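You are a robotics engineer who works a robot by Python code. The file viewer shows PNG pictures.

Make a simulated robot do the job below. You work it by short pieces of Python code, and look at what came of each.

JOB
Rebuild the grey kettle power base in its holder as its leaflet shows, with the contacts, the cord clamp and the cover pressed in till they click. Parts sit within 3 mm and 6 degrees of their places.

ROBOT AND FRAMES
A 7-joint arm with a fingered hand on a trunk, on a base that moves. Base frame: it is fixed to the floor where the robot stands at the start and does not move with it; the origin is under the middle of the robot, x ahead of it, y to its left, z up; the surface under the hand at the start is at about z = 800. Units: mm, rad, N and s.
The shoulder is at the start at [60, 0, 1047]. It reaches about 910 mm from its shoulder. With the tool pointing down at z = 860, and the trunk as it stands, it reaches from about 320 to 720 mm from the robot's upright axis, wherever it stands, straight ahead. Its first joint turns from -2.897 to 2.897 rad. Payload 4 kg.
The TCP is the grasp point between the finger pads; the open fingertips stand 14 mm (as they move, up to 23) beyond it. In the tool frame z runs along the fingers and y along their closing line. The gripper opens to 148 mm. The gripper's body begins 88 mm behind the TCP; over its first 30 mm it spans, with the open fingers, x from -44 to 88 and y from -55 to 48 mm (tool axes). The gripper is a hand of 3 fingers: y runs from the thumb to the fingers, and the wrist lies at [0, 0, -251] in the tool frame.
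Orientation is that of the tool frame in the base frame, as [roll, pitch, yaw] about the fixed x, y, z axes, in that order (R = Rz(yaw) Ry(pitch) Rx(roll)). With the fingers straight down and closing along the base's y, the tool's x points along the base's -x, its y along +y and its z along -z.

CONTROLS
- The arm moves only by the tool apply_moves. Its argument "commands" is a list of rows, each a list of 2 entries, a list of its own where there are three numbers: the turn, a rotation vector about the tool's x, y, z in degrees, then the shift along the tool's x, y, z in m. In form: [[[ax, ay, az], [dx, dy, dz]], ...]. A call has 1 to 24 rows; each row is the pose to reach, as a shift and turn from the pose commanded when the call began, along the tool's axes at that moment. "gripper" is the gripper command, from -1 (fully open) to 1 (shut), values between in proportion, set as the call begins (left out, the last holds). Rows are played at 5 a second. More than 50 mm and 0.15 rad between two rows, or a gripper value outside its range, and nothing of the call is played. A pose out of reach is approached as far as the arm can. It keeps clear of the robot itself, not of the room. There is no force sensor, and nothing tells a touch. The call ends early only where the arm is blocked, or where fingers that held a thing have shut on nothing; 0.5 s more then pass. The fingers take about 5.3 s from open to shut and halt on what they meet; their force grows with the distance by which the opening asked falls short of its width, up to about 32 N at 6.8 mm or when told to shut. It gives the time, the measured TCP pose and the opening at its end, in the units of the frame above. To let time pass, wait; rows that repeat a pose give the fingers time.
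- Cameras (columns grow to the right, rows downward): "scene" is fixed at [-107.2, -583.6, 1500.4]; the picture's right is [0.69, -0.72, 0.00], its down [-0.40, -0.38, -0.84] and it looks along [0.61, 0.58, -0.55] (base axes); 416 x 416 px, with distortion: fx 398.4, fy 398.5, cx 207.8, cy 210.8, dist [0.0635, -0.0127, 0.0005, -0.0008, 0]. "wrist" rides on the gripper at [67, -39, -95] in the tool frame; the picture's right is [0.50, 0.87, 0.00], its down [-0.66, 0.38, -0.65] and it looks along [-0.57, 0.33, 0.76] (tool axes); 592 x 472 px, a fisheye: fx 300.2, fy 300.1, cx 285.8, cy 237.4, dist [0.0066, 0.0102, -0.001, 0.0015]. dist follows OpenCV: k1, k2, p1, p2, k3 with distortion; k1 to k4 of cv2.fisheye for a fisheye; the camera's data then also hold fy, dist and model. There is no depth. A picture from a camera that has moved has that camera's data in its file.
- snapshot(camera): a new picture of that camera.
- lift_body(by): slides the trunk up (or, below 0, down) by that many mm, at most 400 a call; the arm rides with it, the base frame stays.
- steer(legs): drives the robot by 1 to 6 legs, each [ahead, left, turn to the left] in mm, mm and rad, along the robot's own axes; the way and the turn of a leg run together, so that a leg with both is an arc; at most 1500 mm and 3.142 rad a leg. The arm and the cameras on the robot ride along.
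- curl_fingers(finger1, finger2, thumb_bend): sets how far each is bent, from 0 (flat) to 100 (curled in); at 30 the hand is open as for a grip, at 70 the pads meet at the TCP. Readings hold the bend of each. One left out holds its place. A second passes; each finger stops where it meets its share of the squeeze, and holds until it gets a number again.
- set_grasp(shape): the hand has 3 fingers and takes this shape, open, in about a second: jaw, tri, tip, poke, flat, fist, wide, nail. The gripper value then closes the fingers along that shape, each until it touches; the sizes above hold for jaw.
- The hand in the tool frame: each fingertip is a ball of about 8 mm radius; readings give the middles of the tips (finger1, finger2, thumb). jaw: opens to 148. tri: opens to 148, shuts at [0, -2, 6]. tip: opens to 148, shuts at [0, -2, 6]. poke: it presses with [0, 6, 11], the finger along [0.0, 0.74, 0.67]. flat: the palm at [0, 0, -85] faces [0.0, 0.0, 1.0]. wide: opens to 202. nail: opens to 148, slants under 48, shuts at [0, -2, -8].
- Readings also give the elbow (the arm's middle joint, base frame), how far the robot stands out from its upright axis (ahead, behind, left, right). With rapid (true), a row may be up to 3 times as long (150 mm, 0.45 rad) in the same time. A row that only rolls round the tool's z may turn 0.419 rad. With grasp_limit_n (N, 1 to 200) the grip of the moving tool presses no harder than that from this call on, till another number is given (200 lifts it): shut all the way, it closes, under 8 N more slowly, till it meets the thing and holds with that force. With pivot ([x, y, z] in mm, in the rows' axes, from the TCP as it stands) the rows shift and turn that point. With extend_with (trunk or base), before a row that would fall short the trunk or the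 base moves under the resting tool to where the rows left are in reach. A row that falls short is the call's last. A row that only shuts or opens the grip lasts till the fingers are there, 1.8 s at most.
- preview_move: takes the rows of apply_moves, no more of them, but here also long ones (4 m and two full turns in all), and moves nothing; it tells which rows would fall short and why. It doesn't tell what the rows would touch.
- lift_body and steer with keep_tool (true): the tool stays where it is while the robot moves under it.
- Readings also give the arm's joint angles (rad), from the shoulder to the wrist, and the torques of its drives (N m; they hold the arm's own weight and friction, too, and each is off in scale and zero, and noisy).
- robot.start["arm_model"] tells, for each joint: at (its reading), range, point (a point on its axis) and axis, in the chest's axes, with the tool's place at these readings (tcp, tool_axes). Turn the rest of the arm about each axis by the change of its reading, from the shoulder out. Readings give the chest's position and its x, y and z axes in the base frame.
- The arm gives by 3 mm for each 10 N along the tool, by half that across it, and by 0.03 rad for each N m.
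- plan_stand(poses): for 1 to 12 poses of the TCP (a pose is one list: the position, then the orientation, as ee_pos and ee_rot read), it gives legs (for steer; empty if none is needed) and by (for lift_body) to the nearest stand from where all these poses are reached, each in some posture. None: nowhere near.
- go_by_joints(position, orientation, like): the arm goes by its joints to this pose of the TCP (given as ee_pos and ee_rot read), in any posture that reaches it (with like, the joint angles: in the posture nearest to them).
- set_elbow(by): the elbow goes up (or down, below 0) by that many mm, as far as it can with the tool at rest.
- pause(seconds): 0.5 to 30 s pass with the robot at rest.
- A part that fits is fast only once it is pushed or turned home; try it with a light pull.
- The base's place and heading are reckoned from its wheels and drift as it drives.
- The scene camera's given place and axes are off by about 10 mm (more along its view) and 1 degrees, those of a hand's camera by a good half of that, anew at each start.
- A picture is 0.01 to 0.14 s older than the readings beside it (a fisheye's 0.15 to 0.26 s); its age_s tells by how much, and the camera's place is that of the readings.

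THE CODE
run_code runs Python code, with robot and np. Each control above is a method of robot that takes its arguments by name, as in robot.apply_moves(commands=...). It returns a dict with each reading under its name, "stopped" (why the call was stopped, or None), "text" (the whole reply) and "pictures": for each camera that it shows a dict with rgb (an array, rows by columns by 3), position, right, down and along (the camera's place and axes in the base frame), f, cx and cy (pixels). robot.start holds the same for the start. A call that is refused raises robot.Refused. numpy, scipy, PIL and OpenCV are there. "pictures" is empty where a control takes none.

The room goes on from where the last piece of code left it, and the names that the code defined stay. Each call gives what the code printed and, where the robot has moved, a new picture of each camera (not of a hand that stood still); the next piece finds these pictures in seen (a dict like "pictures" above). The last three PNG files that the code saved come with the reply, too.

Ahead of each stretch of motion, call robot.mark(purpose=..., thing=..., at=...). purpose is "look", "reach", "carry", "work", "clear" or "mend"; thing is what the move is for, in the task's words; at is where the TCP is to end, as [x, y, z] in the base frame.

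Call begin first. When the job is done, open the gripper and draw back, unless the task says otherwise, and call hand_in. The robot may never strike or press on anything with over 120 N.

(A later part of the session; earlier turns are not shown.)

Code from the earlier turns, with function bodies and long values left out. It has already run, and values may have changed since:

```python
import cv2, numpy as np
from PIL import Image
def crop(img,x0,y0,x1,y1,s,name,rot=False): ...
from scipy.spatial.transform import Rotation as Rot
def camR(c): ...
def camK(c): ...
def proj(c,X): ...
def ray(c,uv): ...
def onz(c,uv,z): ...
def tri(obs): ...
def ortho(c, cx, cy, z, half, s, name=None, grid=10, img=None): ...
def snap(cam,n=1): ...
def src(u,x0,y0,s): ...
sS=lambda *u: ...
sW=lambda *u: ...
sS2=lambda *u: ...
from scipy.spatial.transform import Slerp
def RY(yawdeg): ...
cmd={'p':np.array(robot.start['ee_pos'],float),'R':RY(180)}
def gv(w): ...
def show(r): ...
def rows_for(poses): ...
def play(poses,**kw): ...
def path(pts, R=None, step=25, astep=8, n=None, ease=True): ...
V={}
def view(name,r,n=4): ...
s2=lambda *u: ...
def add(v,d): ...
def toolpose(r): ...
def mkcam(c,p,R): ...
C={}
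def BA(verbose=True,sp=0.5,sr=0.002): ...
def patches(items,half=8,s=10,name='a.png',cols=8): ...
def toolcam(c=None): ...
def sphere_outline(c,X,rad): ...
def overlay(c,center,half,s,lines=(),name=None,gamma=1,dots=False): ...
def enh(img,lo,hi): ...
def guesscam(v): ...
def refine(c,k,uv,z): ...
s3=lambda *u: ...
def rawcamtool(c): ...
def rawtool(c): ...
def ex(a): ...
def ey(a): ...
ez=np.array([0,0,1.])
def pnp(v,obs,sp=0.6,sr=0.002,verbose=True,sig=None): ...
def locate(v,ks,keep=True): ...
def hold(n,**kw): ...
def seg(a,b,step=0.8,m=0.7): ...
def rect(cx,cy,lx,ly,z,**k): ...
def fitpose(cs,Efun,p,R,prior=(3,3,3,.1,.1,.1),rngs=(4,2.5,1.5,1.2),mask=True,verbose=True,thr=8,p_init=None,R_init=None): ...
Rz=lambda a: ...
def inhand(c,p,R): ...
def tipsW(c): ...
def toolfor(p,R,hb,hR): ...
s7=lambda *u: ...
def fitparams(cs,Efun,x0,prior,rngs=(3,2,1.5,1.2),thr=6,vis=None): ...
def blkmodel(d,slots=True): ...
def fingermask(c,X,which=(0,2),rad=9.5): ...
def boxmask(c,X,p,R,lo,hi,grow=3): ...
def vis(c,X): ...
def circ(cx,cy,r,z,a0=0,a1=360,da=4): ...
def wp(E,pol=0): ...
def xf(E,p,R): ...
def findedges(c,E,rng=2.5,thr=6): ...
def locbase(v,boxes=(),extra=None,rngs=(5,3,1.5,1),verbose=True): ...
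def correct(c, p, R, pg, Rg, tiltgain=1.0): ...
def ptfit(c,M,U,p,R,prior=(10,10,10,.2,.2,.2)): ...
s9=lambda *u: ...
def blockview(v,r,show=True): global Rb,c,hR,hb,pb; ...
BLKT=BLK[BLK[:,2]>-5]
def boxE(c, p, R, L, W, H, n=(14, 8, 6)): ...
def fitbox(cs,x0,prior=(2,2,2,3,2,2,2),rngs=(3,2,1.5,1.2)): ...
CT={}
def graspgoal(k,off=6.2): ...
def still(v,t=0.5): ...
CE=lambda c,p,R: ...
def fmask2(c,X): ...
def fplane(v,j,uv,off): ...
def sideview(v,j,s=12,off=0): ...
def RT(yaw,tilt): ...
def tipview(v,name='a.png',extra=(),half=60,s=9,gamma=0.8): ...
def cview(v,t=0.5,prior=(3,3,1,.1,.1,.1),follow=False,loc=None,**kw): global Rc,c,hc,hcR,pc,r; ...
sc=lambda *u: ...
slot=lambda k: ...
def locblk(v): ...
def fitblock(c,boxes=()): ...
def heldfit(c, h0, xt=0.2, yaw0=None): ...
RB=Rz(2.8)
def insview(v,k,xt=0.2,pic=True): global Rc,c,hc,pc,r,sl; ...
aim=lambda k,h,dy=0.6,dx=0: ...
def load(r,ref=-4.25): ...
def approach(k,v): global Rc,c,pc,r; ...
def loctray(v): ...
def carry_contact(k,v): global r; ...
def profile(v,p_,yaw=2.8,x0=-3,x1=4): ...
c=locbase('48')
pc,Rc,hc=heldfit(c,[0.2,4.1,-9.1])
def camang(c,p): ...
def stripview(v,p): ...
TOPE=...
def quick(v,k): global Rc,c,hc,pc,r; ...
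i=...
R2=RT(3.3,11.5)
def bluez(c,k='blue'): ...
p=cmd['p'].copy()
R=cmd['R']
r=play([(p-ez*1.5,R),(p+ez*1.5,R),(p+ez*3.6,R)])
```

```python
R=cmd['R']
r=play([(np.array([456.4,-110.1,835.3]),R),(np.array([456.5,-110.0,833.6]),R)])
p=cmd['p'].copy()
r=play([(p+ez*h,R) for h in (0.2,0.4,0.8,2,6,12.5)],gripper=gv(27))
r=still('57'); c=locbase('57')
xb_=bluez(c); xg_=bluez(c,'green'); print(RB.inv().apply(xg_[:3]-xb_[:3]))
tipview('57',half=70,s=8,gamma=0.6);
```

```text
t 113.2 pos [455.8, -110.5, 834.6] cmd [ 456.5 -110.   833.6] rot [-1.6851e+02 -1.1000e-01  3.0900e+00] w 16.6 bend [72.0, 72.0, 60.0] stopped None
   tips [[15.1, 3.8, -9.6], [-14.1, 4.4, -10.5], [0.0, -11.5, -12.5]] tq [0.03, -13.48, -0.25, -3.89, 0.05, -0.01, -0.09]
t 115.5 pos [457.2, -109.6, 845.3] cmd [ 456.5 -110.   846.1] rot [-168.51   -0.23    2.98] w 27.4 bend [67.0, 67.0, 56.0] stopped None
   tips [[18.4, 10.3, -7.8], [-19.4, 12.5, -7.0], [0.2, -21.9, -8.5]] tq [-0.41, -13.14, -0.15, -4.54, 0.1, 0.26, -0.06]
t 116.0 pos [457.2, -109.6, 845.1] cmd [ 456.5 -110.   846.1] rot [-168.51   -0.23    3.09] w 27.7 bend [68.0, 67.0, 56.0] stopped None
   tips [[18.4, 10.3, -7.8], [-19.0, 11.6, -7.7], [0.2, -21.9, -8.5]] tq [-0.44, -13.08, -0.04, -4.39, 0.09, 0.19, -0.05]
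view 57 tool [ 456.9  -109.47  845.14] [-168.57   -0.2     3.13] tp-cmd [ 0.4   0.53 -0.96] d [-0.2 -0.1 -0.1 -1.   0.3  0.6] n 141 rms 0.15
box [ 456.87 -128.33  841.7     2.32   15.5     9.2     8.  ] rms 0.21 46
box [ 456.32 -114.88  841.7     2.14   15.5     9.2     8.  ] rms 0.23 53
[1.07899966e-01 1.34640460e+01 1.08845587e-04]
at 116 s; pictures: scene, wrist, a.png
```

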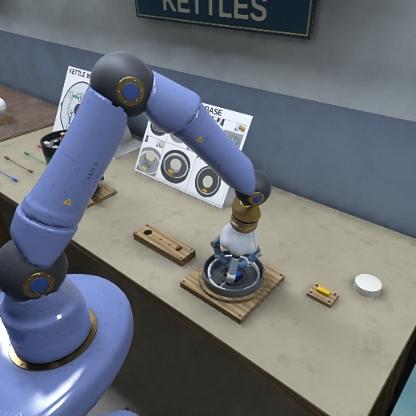

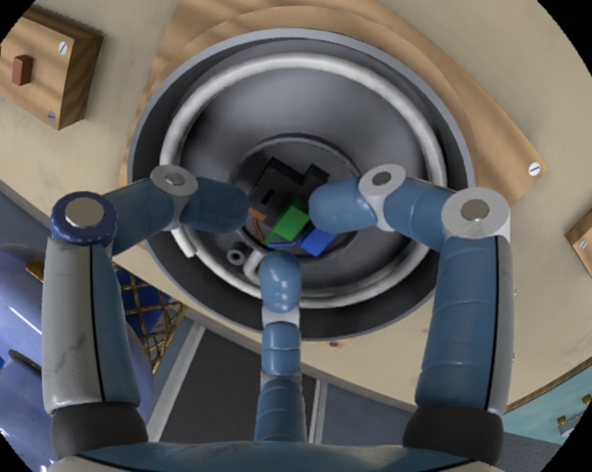

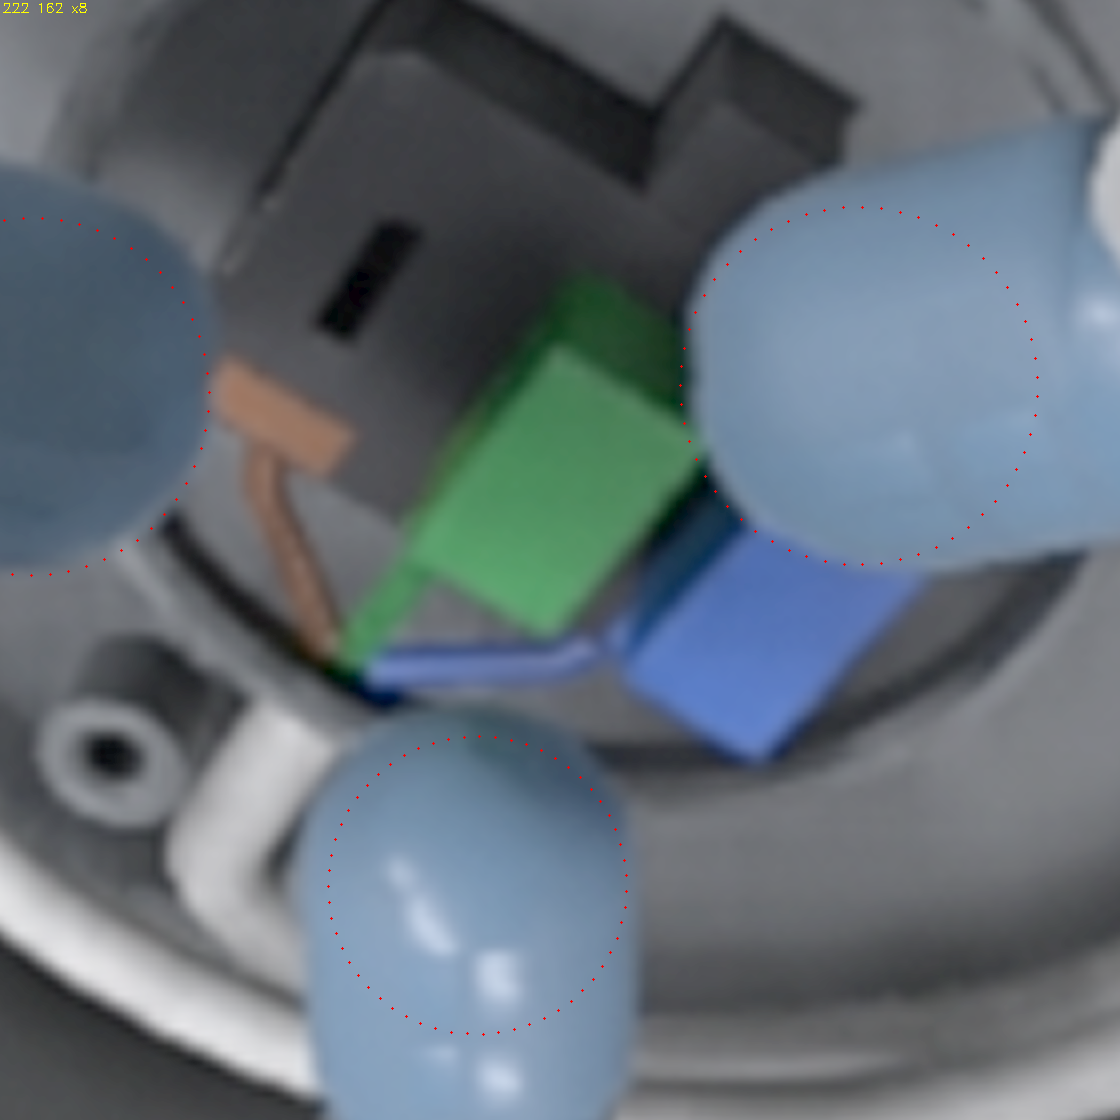

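```python
placed=['blue','green']
pB=np.array([456.35,-114.85,833.1]); RB=Rz(2.3)
def approach(k,v):
    global r,c,pc,Rc
    Rg=RT(2.5,15); g=CT[k][:3]*[1,1,0]+[-0.6,10.7,829.9]
    robot.mark(purpose='reach',thing=k+' contact',at=(g-ez*3.7).tolist())
    r=play(path([[457,-110,905],g+[0,-8,75],g],Rg,step=19))
    pc=CT[k][:3].copy(); Rc=Rz(2.7)
    cview(v,prior=(3,3,.1,.01,.01,.1),loc=lambda v:locate(v,['t_nl','t_fl','t_nr','h_nl'],keep=False))
CT['brown'][2]=832.0
approach('brown','60')
```

```text
t 118.8 pos [437.4, 71.4, 828.3] cmd [438.4  70.9 829.9] rot [-1.649e+02  1.100e-01  2.640e+00] w 27.7 bend [68.0, 67.0, 56.0] stopped None
   tips [[18.4, 10.3, -7.8], [-19.0, 11.6, -7.7], [0.2, -21.9, -8.5]] tq [0.04, -12.49, 0.62, -3.94, 0.19, 0.09, -0.09]
t 119.3 pos [437.4, 71.3, 828.7] cmd [438.4  70.9 829.9] rot [-164.9     0.      2.64] w 27.7 bend [68.0, 67.0, 56.0] stopped None
   tips [[18.4, 10.3, -7.8], [-19.0, 11.6, -7.7], [0.2, -21.9, -8.5]] tq [-0.38, -12.52, 0.48, -3.71, 0.13, 0.16, -0.05]
view 60 tool [439.    70.95 828.81] [-1.6488e+02 -9.0000e-02  2.6000e+00] tp-cmd [ 0.55  0.05 -1.09] d [ 1.2 -0.6  0.2  0.7 -1.8 -1. ] {'t_nl': 0.19, 't_fl': 0.04, 't_nr': 0.33, 'h_nl': 0.31}
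fit [438.85  60.06 832.  ] [0.67 0.32 2.69] sd [0.09 0.04 0.1 ] [0.43 0.4  0.25] n 76 rms 0.29
contact in tool [-0.64  9.66 -5.91] [array([19.1, -0.3,  1.7]), array([-18.2,  -3.2,   1.2]), array([-0.5, 29.8, 10.7])]
at 119 s; pictures: scene, wrist, a.png
```

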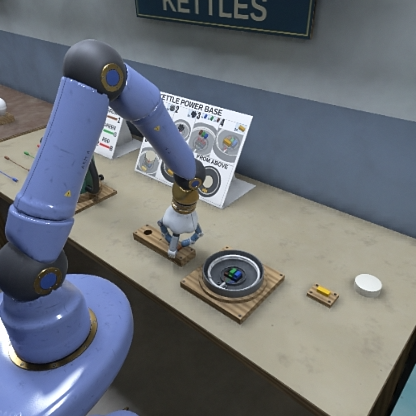

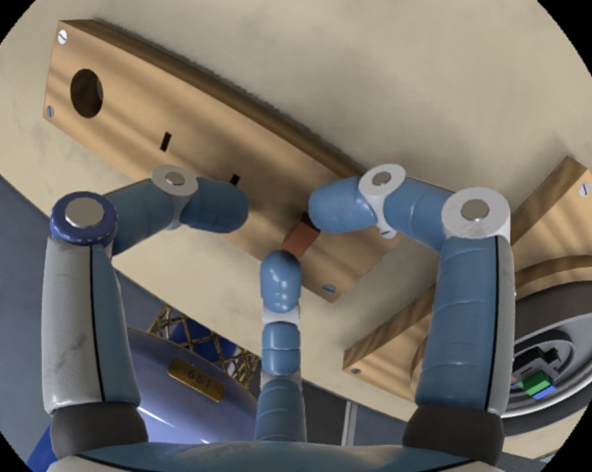

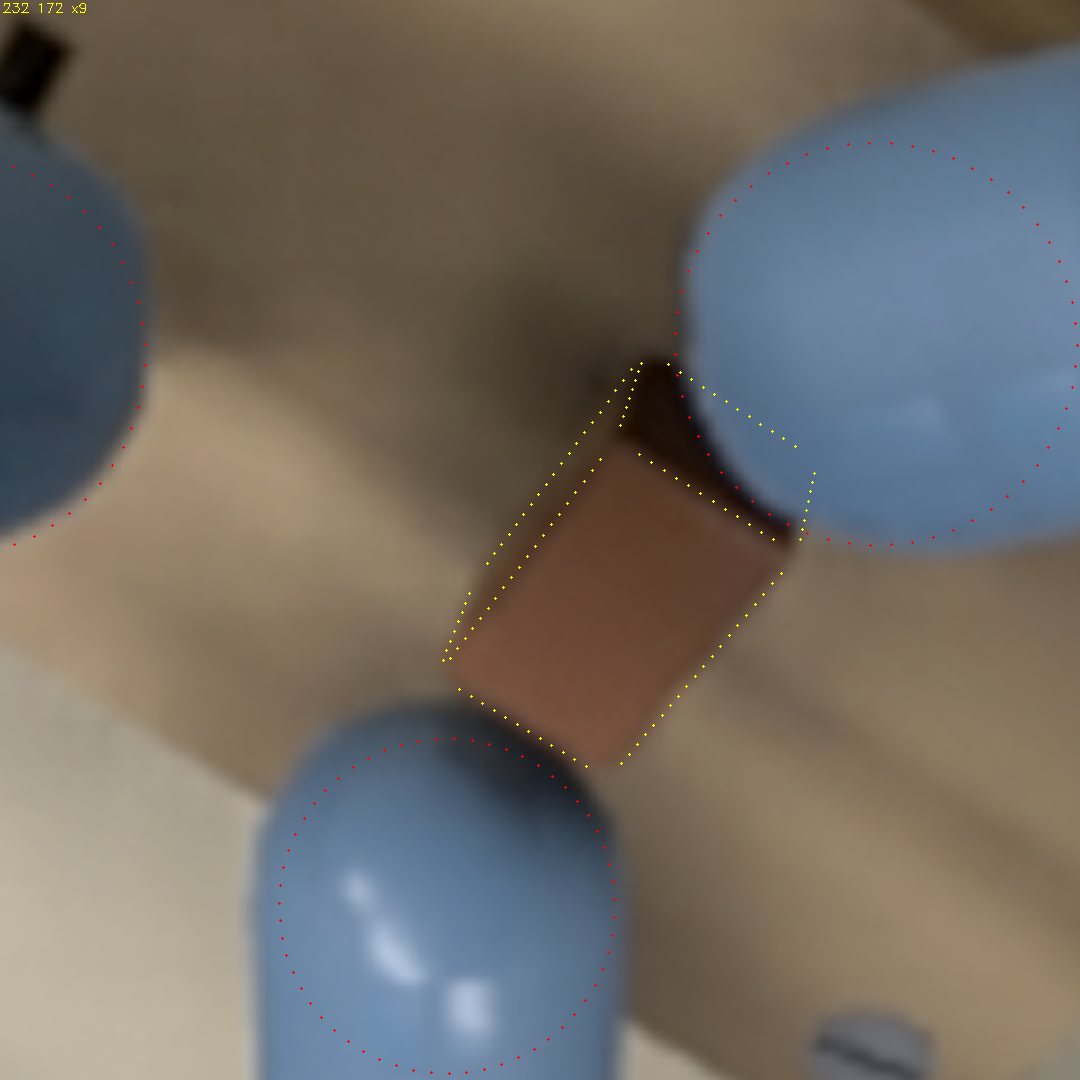

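```python
loc3=lambda v:locate(v,['t_nl','t_fl','t_nr','h_nl'],keep=False)
p=cmd['p'].copy(); d=np.array([-0.5,-0.8,0])
r=play([(p+d-ez*0.5,cmd['R']),(p+d-ez*2.0,cmd['R']),(p+d-ez*3.7,cmd['R'])])
view('61',r); c=loc3('61'); pc,Rc=fitpose(c,CE,pc,Rc,prior=(3,3,.1,.01,.01,.1)); hc,hcR=inhand(c,pc,Rc); print(hc)
if abs(hc[0])<1.2 and 7.2<hc[1]<9.3:
    r=hold(1,gripper=gv(12.5),grasp_limit_n=10)
    view('62',r); c=loc3('62'); heldfit(c,[0.2,5,-9])
    robot.mark(purpose='carry',thing='brown contact',at=[455.5,-95,837])
    p=cmd['p'].copy()
    r=play([(p+[0,-2.0,1.2],cmd['R']),(p+[0,-2.8,4.2],cmd['R'])])
    r=still('63'); c=loc3('63'); pc,Rc,hc=heldfit(c,[0.2,4.5,-9])
    Image.fromarray(np.hstack([tipview(v,half=45,s=8) for v in('62','63')])).save('b.png')
    print(camang(c,pc)); stripview('63',pc)
```

```text
t 120.0 pos [437.6, 70.1, 827.3] cmd [438.   70.1 826.2] rot [-165.01    0.      2.64] w 27.6 bend [68.0, 68.0, 56.0] stopped None
   tips [[18.4, 10.3, -7.8], [-18.8, 10.0, -8.4], [0.2, -21.9, -8.5]] tq [-1.08, -10.4, 0.66, -3.61, 0.12, 0.04, -0.06]
view 61 tool [438.14  69.99 827.68] [-1.6493e+02 -1.2000e-01  2.6300e+00] tp-cmd [ 0.19 -0.11  1.48] d [ 0.5 -0.2  0.4  1.7 -2.1 -0.1] {'t_nl': 0.16, 't_fl': 0.05, 't_nr': 0.41, 'h_nl': 0.45}
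fit [438.84  60.09 832.01] [1.02 0.16 2.44] sd [0.08 0.04 0.1 ] [0.44 0.39 0.27] n 75 rms 0.3
[ 0.24890998  8.46046465 -6.75361458]
t 125.2 pos [439.0, 68.7, 824.9] cmd [438.   70.1 826.2] rot [-165.01    0.      2.64] w 17.4 bend [71.0, 71.0, 60.0] stopped None
   tips [[14.9, 6.7, -8.9], [-14.9, 6.6, -8.2], [0.3, -11.4, -11.9]] tq [-1.88, -12.03, 2.18, -3.58, 0.57, 0.58, -0.05]
view 62 tool [438.53  68.43 825.53] [-1.6496e+02 -1.2000e-01  2.5800e+00] tp-cmd [ 0.58 -1.67 -0.67] d [-0.4 -0.3  0.4  0.9 -1.7 -0.7] {'t_nl': 0.16, 't_fl': 0.06, 't_nr': 0.43, 'h_nl': 0.32}
held [439.05  61.06 832.56] yaw 2.89 rel 0.31 in tool [ 0.2   5.3  -8.71]
t 126.0 pos [438.6, 67.4, 829.9] cmd [438.   67.3 830.4] rot [-164.9     0.      2.64] w 17.0 bend [72.0, 72.0, 60.0] stopped None
   tips [[15.8, 6.1, -8.5], [-15.1, 5.5, -9.5], [0.3, -11.4, -11.9]] tq [-1.28, -12.43, 0.98, -4.14, 0.27, 0.36, -0.03]
t 126.5 pos [438.6, 67.3, 829.9] cmd [438.   67.3 830.4] rot [-164.9     0.      2.64] w 17.0 bend [72.0, 72.0, 60.0] stopped None
   tips [[15.8, 6.1, -8.5], [-15.1, 5.5, -9.5], [0.3, -11.4, -11.9]] tq [-0.95, -12.28, 1.04, -3.97, 0.29, 0.26, -0.05]
view 63 tool [438.51  67.49 829.62] [-1.6489e+02 -1.2000e-01  2.5900e+00] tp-cmd [ 0.56  0.19 -0.78] d [-0.1 -0.1 -0.4  0.4 -1.9 -0.7] {'t_nl': 0.17, 't_fl': 0.06, 't_nr': 0.33, 'h_nl': 0.34}
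held [438.98  61.18 837.18] yaw 4.43 rel 1.84 in tool [ 0.2   4.14 -8.95]
9.2
at 127 s; pictures: scene, wrist, b.png, a.png
```

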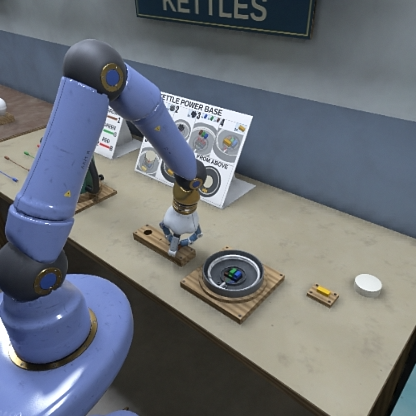

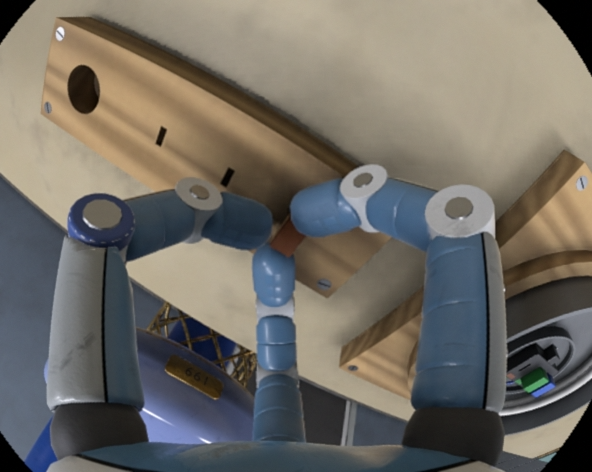

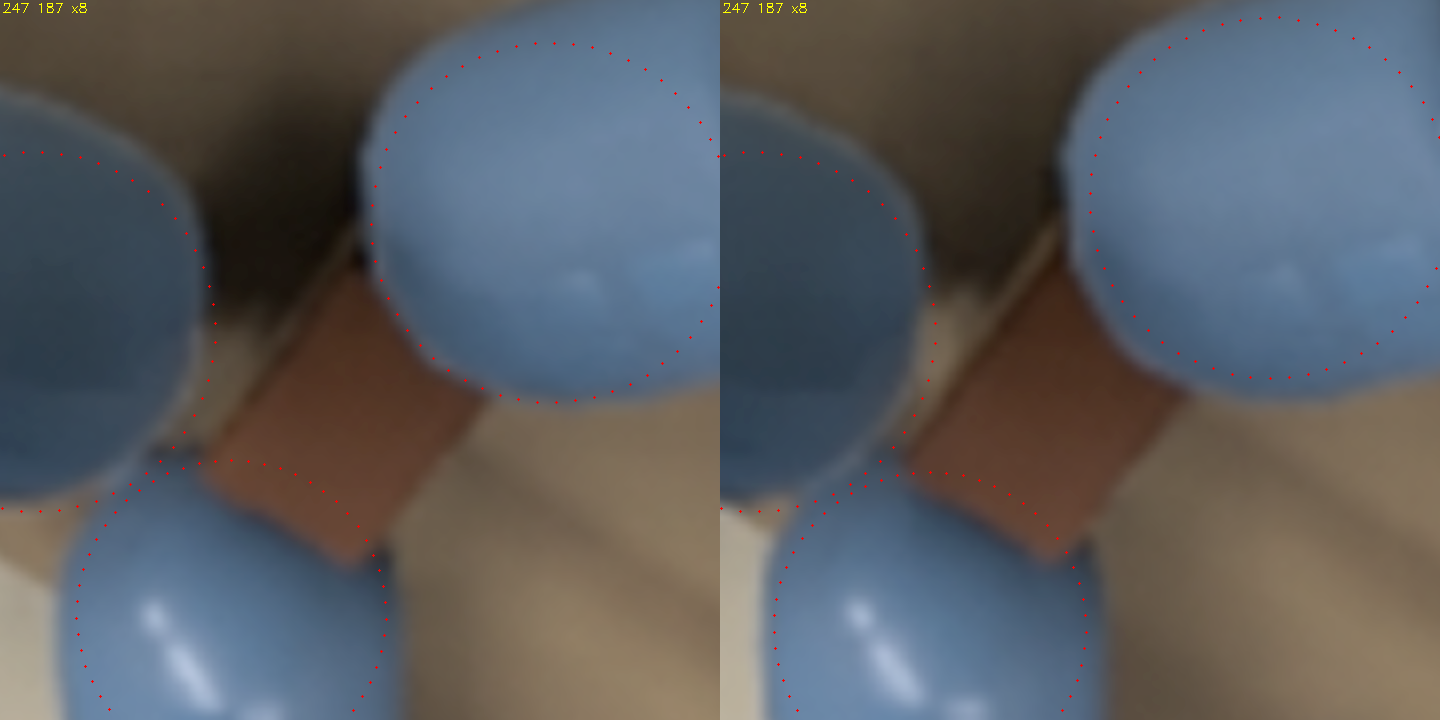

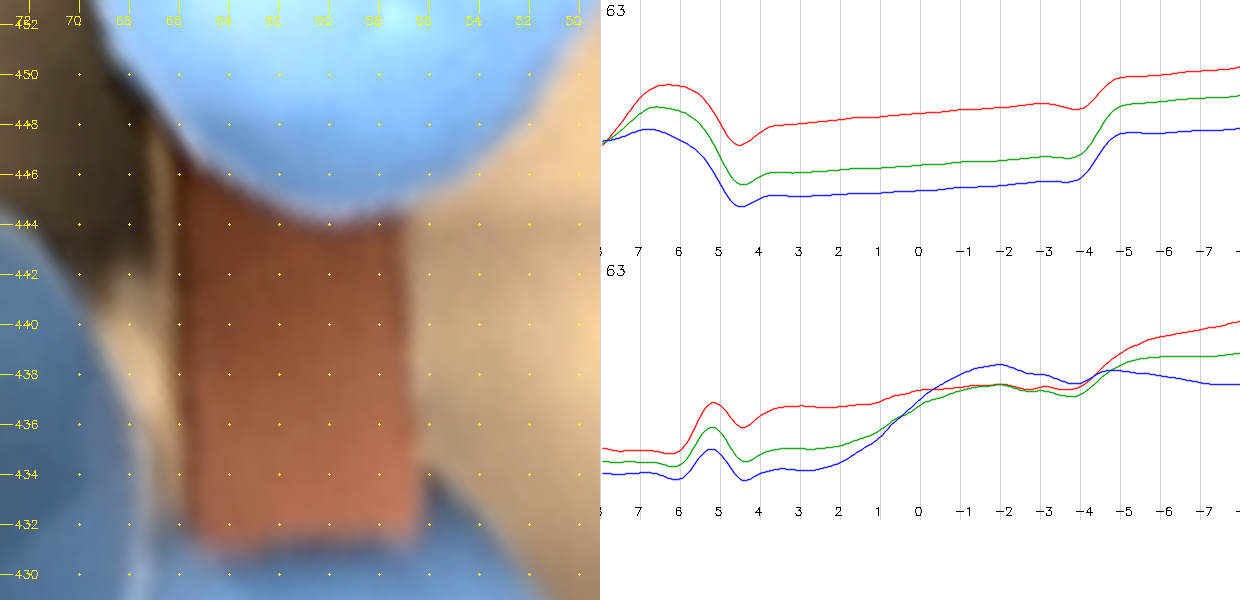

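```python
p=cmd['p'].copy(); R=cmd['R']; Rt=RT(1.3,14.2)
g=aim('brown',9.8,0,0.3)-Rt.apply(hc)+[0,0,1.1]
first=[(p+[0,-0.4,4],R),(p+[0,-0.4,11],R)]
cmd['p']=first[-1][0]; rest=path([p+[0,0,70],g+[0,3,60],g],Rt,step=17); cmd['p']=p
rest=rest[:-1]+[(0.7*g+0.3*rest[-2][0],rest[-1][1]),rest[-1]]
r=play(first+rest)
def brownslot(c):
    X=onz(c,refine(c,'sl_',proj(c,slot('brown')),833.1),833.1); return X
def greenref(c):
    x=fitbox([c],list(slot('blue')+ez*8.6)+[2.3,15.5,9.2,8],prior=(3,3,.01,1,.01,.01,.01),rngs=(4,2,1.5,1.2)); return x
quick('64','brown'); print(camang(c,pc)); greenref(c); stripview('64',pc)
tipview('64','b.png',half=70,s=7,gamma=0.6,extra=[(xf(TOPE,pc,Rc)[:,:3],(255,255,0)),(xf(BLKT,pB,RB)[:,:3],(0,255,0))]);
```

```text
t 129.9 pos [456.5, -94.0, 843.6] cmd [455.8 -95.2 844.3] rot [-165.47   -0.23    1.49] w 16.7 bend [72.0, 72.0, 60.0] stopped None
   tips [[14.9, 5.8, -9.0], [-15.4, 5.2, -8.9], [0.3, -11.4, -11.9]] tq [-0.25, -13.24, 0.05, -4.04, 0.17, 0.17, -0.08]
held [ 456.29 -100.09  850.66] yaw 0.33 rel -1.19 in tool [ 0.2   3.89 -9.08]
  rel [ 0.53  1.32 17.56] tp-cmd [ 0.19  1.16 -1.5 ] tq [-0.52, -13.82, -0.06, -4.36, 0.14, 0.23, -0.03]
9.1
box [ 456.88 -128.37  841.7     2.4    15.5     9.2     8.  ] rms 0.2 49
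at 130 s; pictures: scene, wrist, a.png, b.png
```

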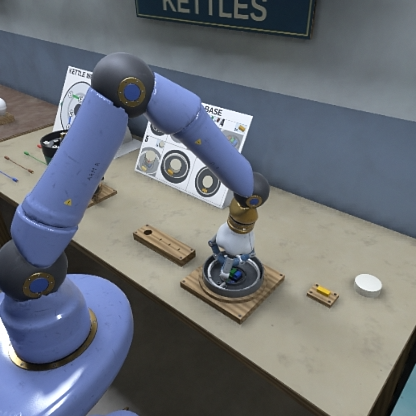

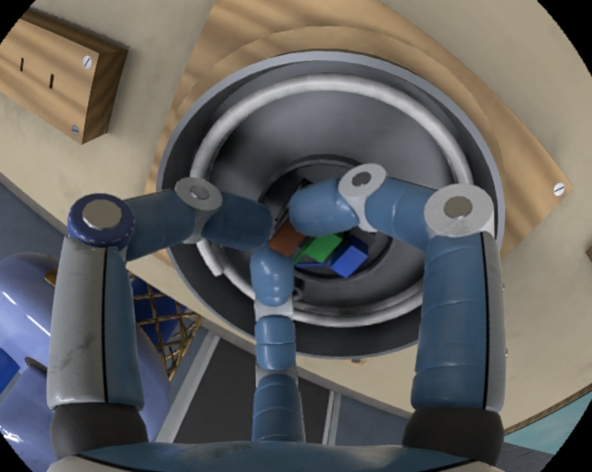

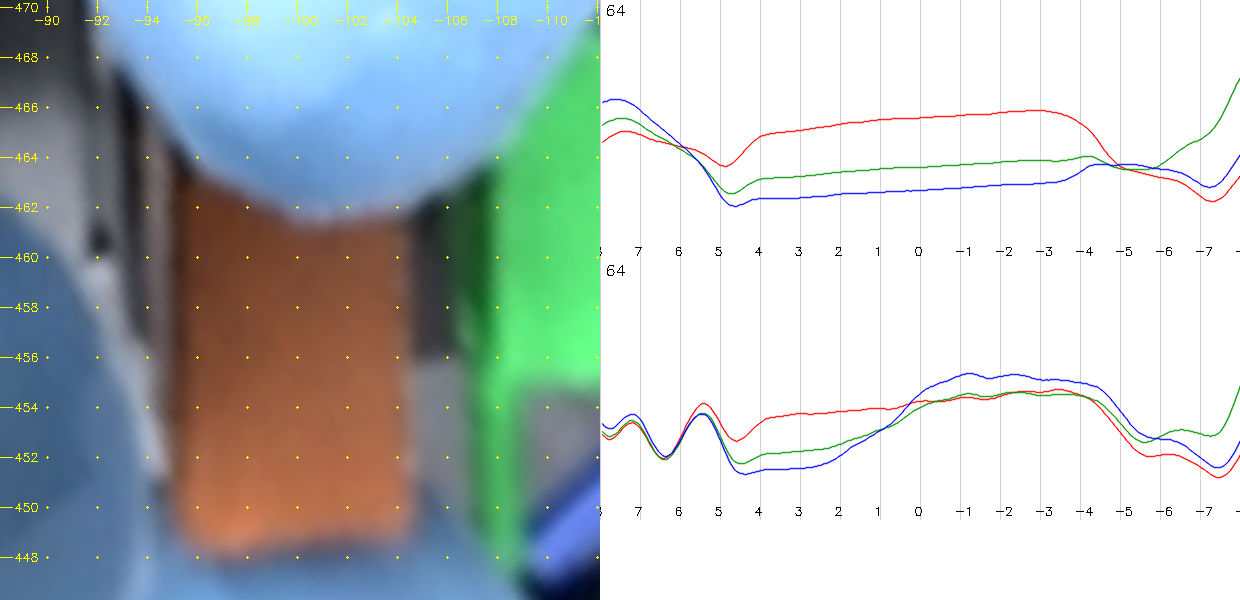

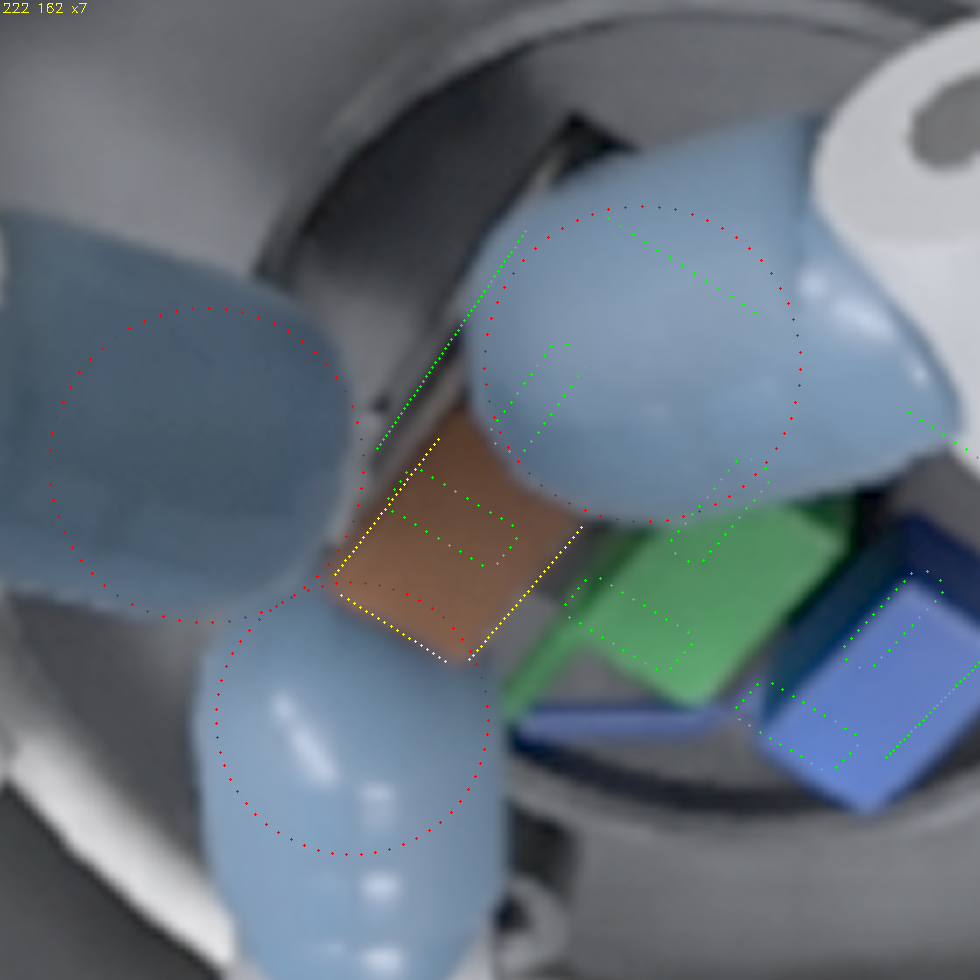

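```python
Rc_=Rot.from_rotvec(np.radians(2.7)*ex(2.3))*Rz(0.8)
pt,Rt=correct(c,pc,Rc_,aim('brown',9.6,-0.05,0.35),RB)
r=play([(0.5*(pt+cmd['p'])+ez*0.2,Slerp([0,1],Rot.concatenate([cmd['R'],Rt]))(0.5)),(pt,Rt)])
quick('65','brown'); print(camang(c,pc)); stripview('65',pc)
```

```text
t 131.1 pos [457.1, -97.2, 842.9] cmd [455.5 -97.  844.1] rot [-168.39   -0.17    2.86] w 16.7 bend [72.0, 72.0, 60.0] stopped None
   tips [[14.9, 5.8, -9.0], [-15.4, 5.2, -8.9], [0.3, -11.4, -11.9]] tq [-0.93, -13.33, -0.36, -4.48, 0.04, 0.2, -0.01]
held [ 456.64 -101.65  851.4 ] yaw 1.48 rel -1.41 in tool [ 0.2   3.89 -9.11]
  rel [ 0.82 -0.26 18.3 ] tp-cmd [ 0.65  0.96 -0.84] tq [-0.43, -12.93, -0.05, -4.32, 0.15, 0.19, -0.04]
12.8
at 132 s; pictures: scene, wrist, a.png
```

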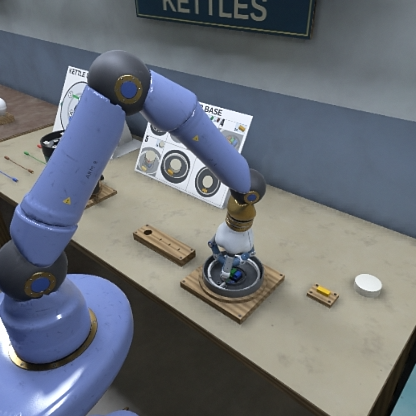

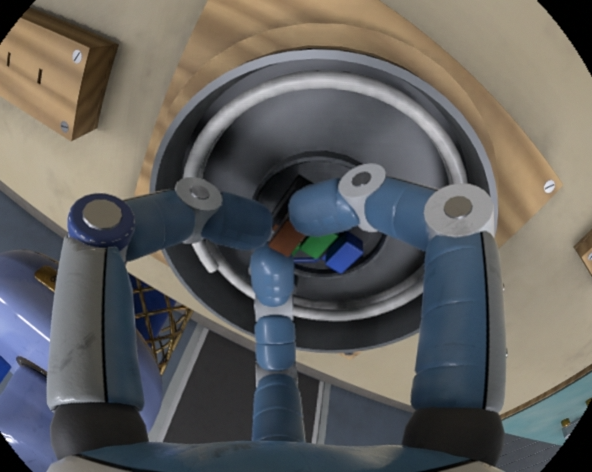

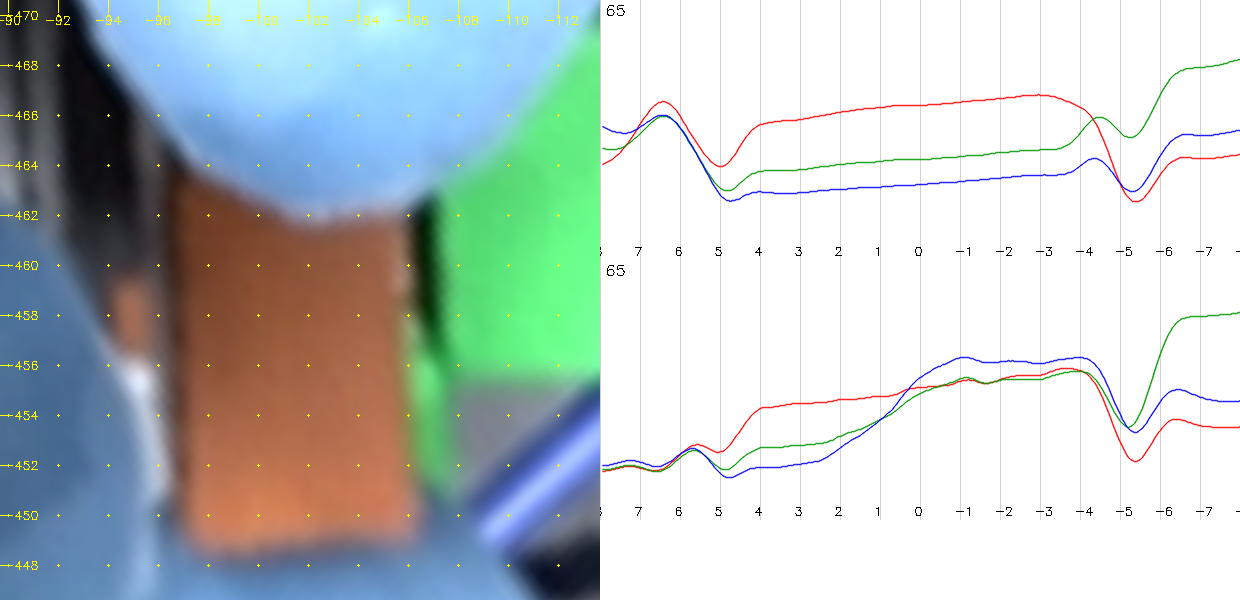

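```python
p=cmd['p'].copy(); R=cmd['R']
r=play([(p+[-0.1,0.1,-1.2],R),(p+[-0.3,0.1,-2.3],R),(p+[-0.7,0.1,-2.4],R),(p+[-1.0,0.1,-2.5],R)])
quick('66','brown'); greenref(c)
```

```text
t 132.5 pos [454.2, -97.3, 840.8] cmd [454.5 -96.9 841.6] rot [-1.6839e+02 -6.0000e-02  2.8600e+00] w 16.6 bend [72.0, 72.0, 60.0] stopped None
   tips [[14.9, 5.8, -9.0], [-15.4, 5.2, -8.9], [0.3, -11.4, -11.9]] tq [-0.25, -13.32, -0.37, -4.29, 0.01, 0.07, -0.05]
held [ 455.99 -101.86  848.87] yaw 1.2 rel -1.68 in tool [ 0.2   3.65 -9.18]
  rel [ 0.16 -0.44 15.77] tp-cmd [ 1.01  0.43 -1.  ] tq [-0.18, -13.26, -0.44, -4.33, 0.02, 0.06, -0.08]
box [ 456.86 -128.4   841.7     1.97   15.5     9.2     8.  ] rms 0.17 45
at 133 s; pictures: scene, wrist
```

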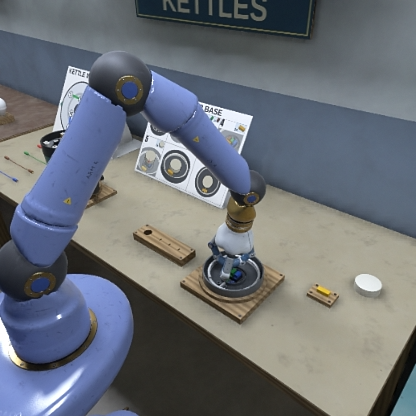

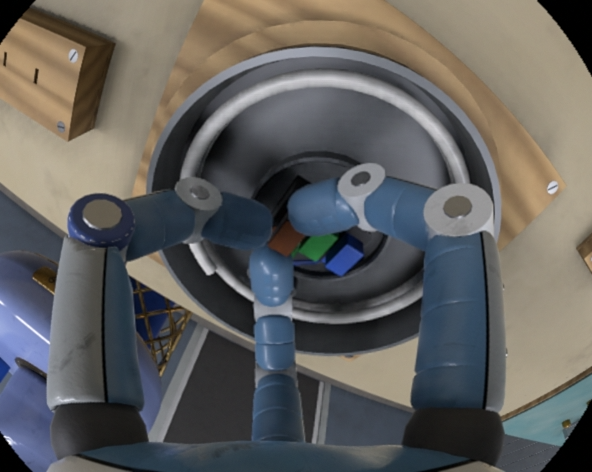

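```python
robot.mark(purpose='work',thing='brown contact',at=[455,-96.5,829])
p=cmd['p'].copy(); R=cmd['R']
r=play([(p+[0.2,0.2,-2],R),(p+[0.4,0.4,-4],R),(p+[0.5,0.5,-5.5],R)])
print(load(r))
if load(r)<2.5:
    p=cmd['p'].copy(); p[2]=0
    r=play([(p+ez*z,R) for z in (833.5,831,828.5)])
    quick('67','brown'); greenref(c)
    r=play([(p+ez*z,R) for z in (832,835.5,838.5)])
    quick('68','brown'); bluez(c)
    Image.fromarray(np.hstack([overlay(C[v],(312,240),60,6,gamma=0.6) for v in('67','68')])).save('a.png')
```

```text
t 134.1 pos [453.2, -98.1, 835.9] cmd [455.  -96.4 836.1] rot [-1.6839e+02 -6.0000e-02  2.8600e+00] w 16.6 bend [72.0, 72.0, 60.0] stopped None
   tips [[14.5, 3.6, -10.3], [-14.9, 3.8, -10.0], [0.3, -11.4, -11.9]] tq [-0.54, -12.7, -0.66, -4.12, -0.1, 0.13, 0.01]
0.433333333333333
t 135.1 pos [454.4, -97.6, 830.8] cmd [455.  -96.4 828.5] rot [-168.56   -0.34    2.81] w 17.7 bend [73.0, 73.0, 60.0] stopped None
   tips [[15.1, 3.0, -11.0], [-15.2, 3.3, -11.1], [0.3, -11.4, -11.9]] tq [-1.24, -9.05, 0.32, -1.13, -0.07, 0.09, -0.01]
held [ 455.9  -101.43  842.27] yaw 3.41 rel 0.44 in tool [  0.2    2.06 -11.27]
  rel [ 0.09 -0.    9.17] tp-cmd [ 0.52 -0.8   3.13] tq [-0.85, -8.89, 0.47, -1.54, 0.03, 0.14, -0.06]
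box [ 456.74 -128.29  841.7     2.16   15.5     9.2     8.  ] rms 0.19 61
t 136.7 pos [454.1, -96.1, 836.3] cmd [455.  -96.4 838.5] rot [-168.51    0.      2.92] w 17.0 bend [72.0, 72.0, 60.0] stopped None
   tips [[15.3, 4.9, -10.3], [-14.5, 5.1, -10.3], [0.3, -11.4, -11.9]] tq [-0.45, -12.98, -0.13, -4.0, 0.18, 0.05, -0.08]
held [ 455.94 -101.65  845.18] yaw 1.92 rel -1.01 in tool [ 0.2   3.99 -9.12]
  rel [ 0.12 -0.22 12.08] tp-cmd [ 0.44  0.46 -1.45] tq [-0.36, -13.52, -0.17, -4.34, 0.03, 0.15, -0.04]
box [ 454.46 -130.32  841.7     1.37   15.5     9.2     8.  ] rms 0.25 62
at 137 s; pictures: scene, wrist, a.png
```

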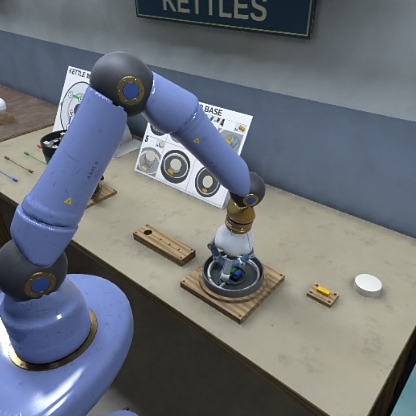

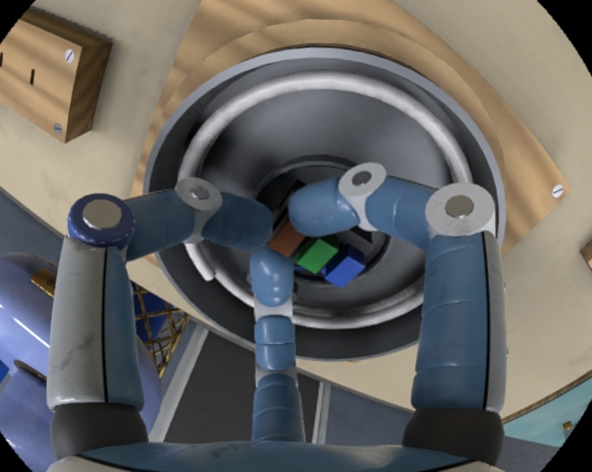

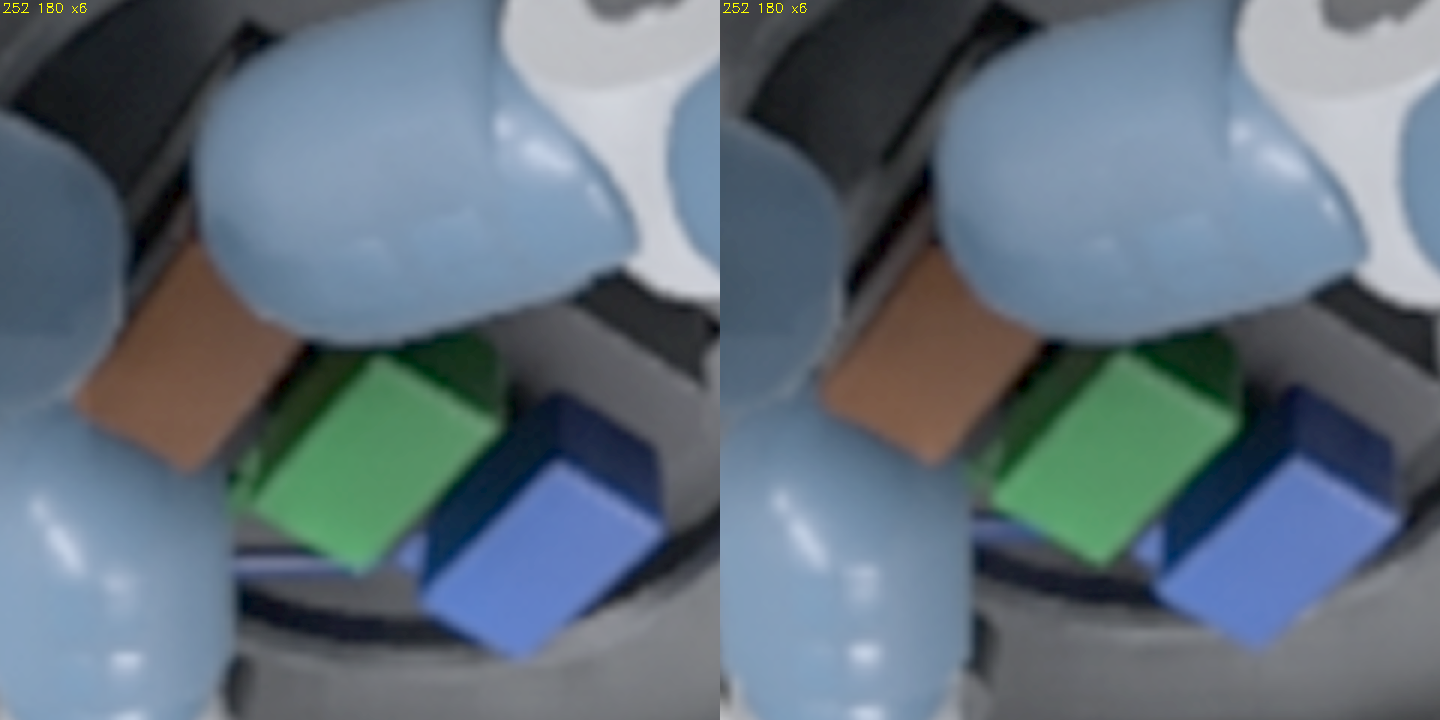

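```python
p=cmd['p'].copy(); p[2]=0; R=cmd['R']
r=play([(p+[0.2,0.2,836],R),(p+[0.3,0.3,834.3],R)])
p=cmd['p'].copy()
robot.mark(purpose='clear',thing='brown contact',at=(p+ez*14).tolist())
r=play([(p+ez*h,R) for h in (0.2,0.4,0.8,2,7,14)],gripper=gv(26))
robot.mark(purpose='reach',thing='green contact',at=[456.4,-114.7,848])
r=play(path([[456,-104,853],[456.2,-115,848]],RY(32.8),n=7),gripper=gv(1),grasp_limit_n=10)
r=still('70'); c=locbase('70')
for k in ('blue','green','brown'):
    try: bluez(c,k)
    except Exception as e: print(k,'hidden')
tipview('70',half=80,s=6,gamma=0.6)
CL=fitbox([C[v] for v in ['0','1','9','11','12','13']],[564.7,-300,819,2.8,12,30,8],prior=(3,3,3,3,3,3,3),rngs=(4,3,2,1.5,1.2))
Image.fromarray(np.hstack([overlay(C[v],CL[:3],20,12,[(xf(boxE(C[v],CL[:3],Rz(2.7),*CL[4:]),CL[:3],Rz(CL[3]))[:,:3],(255,0,0))],dots=True) for v in ['0','1','9']])).save('b.png')
```

```text
t 137.8 pos [453.6, -97.5, 833.5] cmd [455.3 -96.1 834.3] rot [-1.6851e+02 -1.1000e-01  2.9200e+00] w 17.0 bend [72.0, 72.0, 60.0] stopped None
   tips [[14.7, 3.8, -10.4], [-15.3, 3.9, -10.7], [0.3, -11.4, -11.9]] tq [0.16, -13.27, -0.95, -3.48, -0.24, 0.19, -0.04]
t 140.0 pos [455.5, -95.3, 847.0] cmd [455.3 -96.1 848.3] rot [-168.51    0.      2.92] w 26.5 bend [67.0, 67.0, 57.0] stopped None
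   tips [[19.6, 12.5, -7.0], [-18.4, 10.6, -8.0], [-0.2, -21.3, -8.4]] tq [-0.28, -12.67, -0.13, -4.61, 0.13, 0.28, -0.03]
t 141.9 pos [456.2, -114.4, 846.0] cmd [ 456.2 -115.   848. ] rot [-179.79    0.23   33.  ] w 0.3 bend [74.0, 74.0, 64.0] stopped None
   tips [[6.7, 3.0, -5.7], [-7.6, 3.4, -6.9], [0.3, -8.2, -7.5]] tq [-0.17, -12.34, -0.33, -4.6, -0.01, 0.11, -0.04]
t 142.4 pos [456.1, -114.7, 846.0] cmd [ 456.2 -115.   848. ] rot [-179.79    0.23   32.89] w 0.3 bend [74.0, 74.0, 64.0] stopped None
   tips [[6.7, 3.0, -5.7], [-7.6, 3.4, -6.9], [0.3, -8.2, -7.5]] tq [-0.48, -12.73, -0.17, -4.5, 0.04, 0.09, -0.05]
view 70 tool [ 457.13 -113.77  846.49] [-179.79    0.24   32.86] tp-cmd [ 0.93  1.23 -1.51] d [ 1.   0.8  0.1 -0.6 -0.5  0. ] n 119 rms 0.1
blue hidden
box [ 457.35 -114.87  841.7     1.82   15.5     9.2     8.  ] rms 0.2 19
box [ 455.68 -101.2   841.7     1.85   15.5     9.2     8.  ] rms 0.17 57
box [ 564.88 -300.34  821.09    3.63   11.36   30.05    9.77] rms 0.21 483
at 142 s; pictures: scene, wrist, a.png, b.png
```

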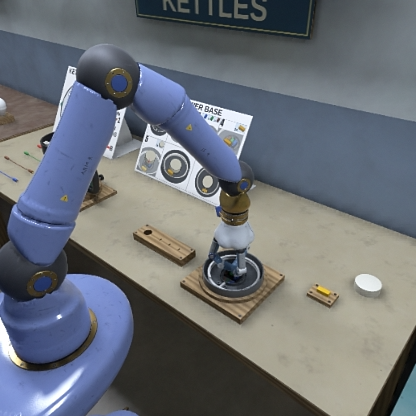

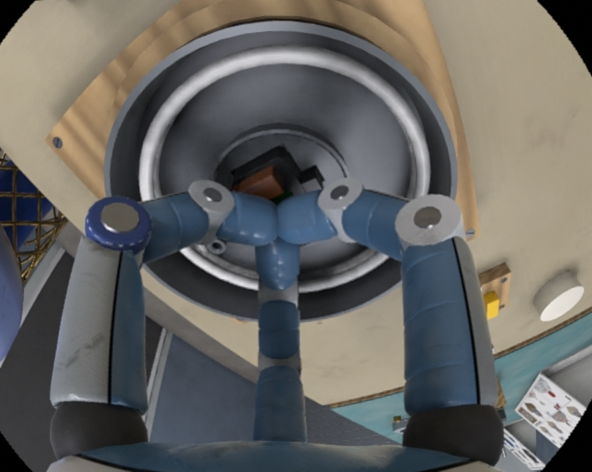

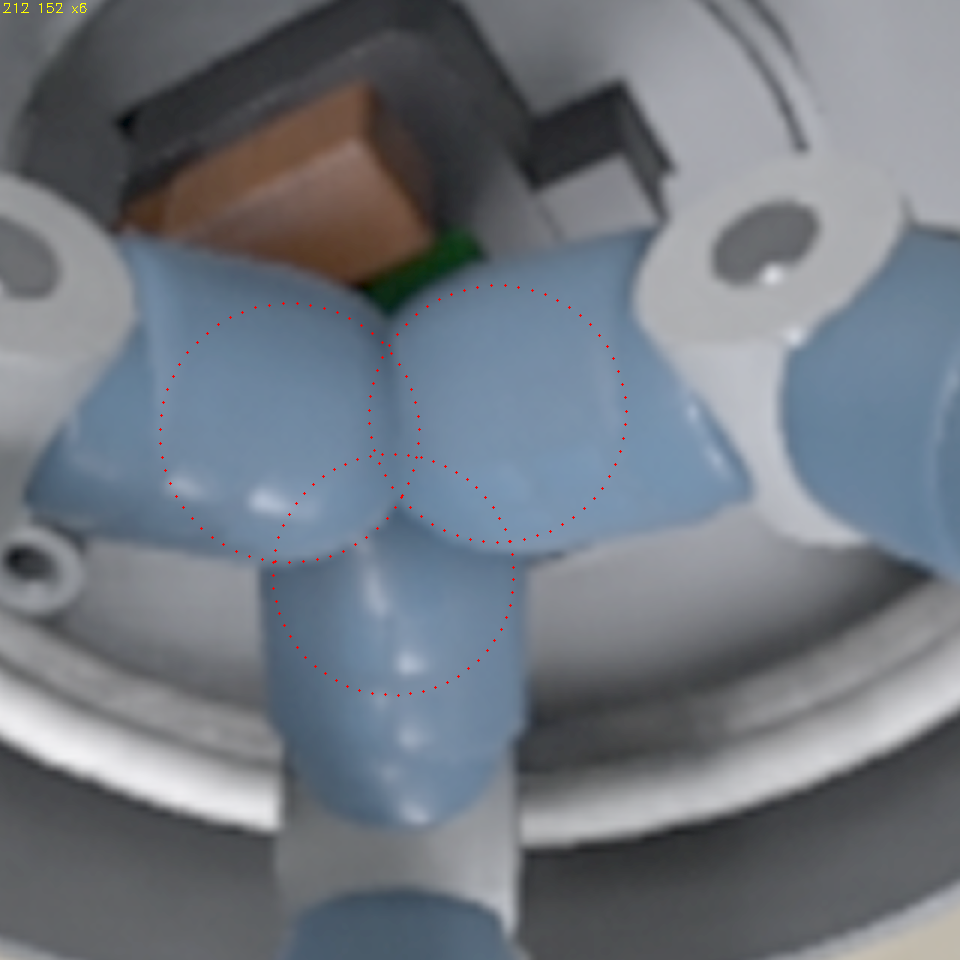

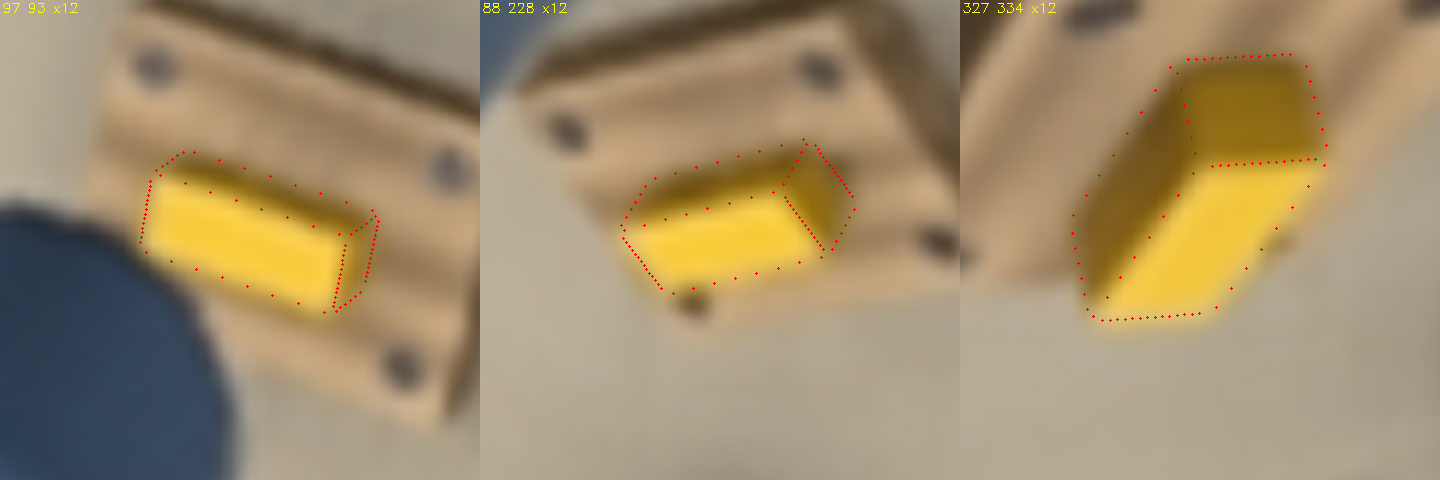

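```python
robot.mark(purpose='work',thing='green contact',at=[456.3,-114.8,841])
p=cmd['p']+[-0.6,-0.7,0]; p[2]=0; R=cmd['R']
r=play([(p+ez*z,R) for z in (845.5,842.5,839,835.5)])
view('71',r); c=locbase('71'); print(load(r,-4.4))
tipview('71',half=80,s=6,gamma=0.6)
# cord height near the clamp seat
ims=[ortho(C[v],412,-114,z,50,4,None,10) for z in (834,838) for v in ('0','1','7')]
Image.fromarray(np.vstack([np.hstack(ims[:3]),np.hstack(ims[3:])])).save('b.png')
```

```text
t 143.6 pos [456.9, -117.9, 841.5] cmd [ 455.6 -115.7  835.5] rot [ 1.7968e+02 -1.7000e-01  3.2720e+01] w 0.3 bend [75.0, 75.0, 63.0] stopped None
   tips [[7.3, 2.6, -8.7], [-7.1, 2.2, -7.9], [-0.3, -8.3, -8.7]] tq [-0.56, -3.67, 0.38, 1.14, 0.03, 0.03, -0.05]
view 71 tool [ 457.23 -115.65  842.36] [179.72  -0.18  32.74] tp-cmd [1.63 0.05 6.86] d [ 0.3  1.7  0.5 -0.2 -0.2 -0. ] n 121 rms 0.11
18.46666666666667
at 144 s; pictures: scene, wrist, a.png, b.png
```

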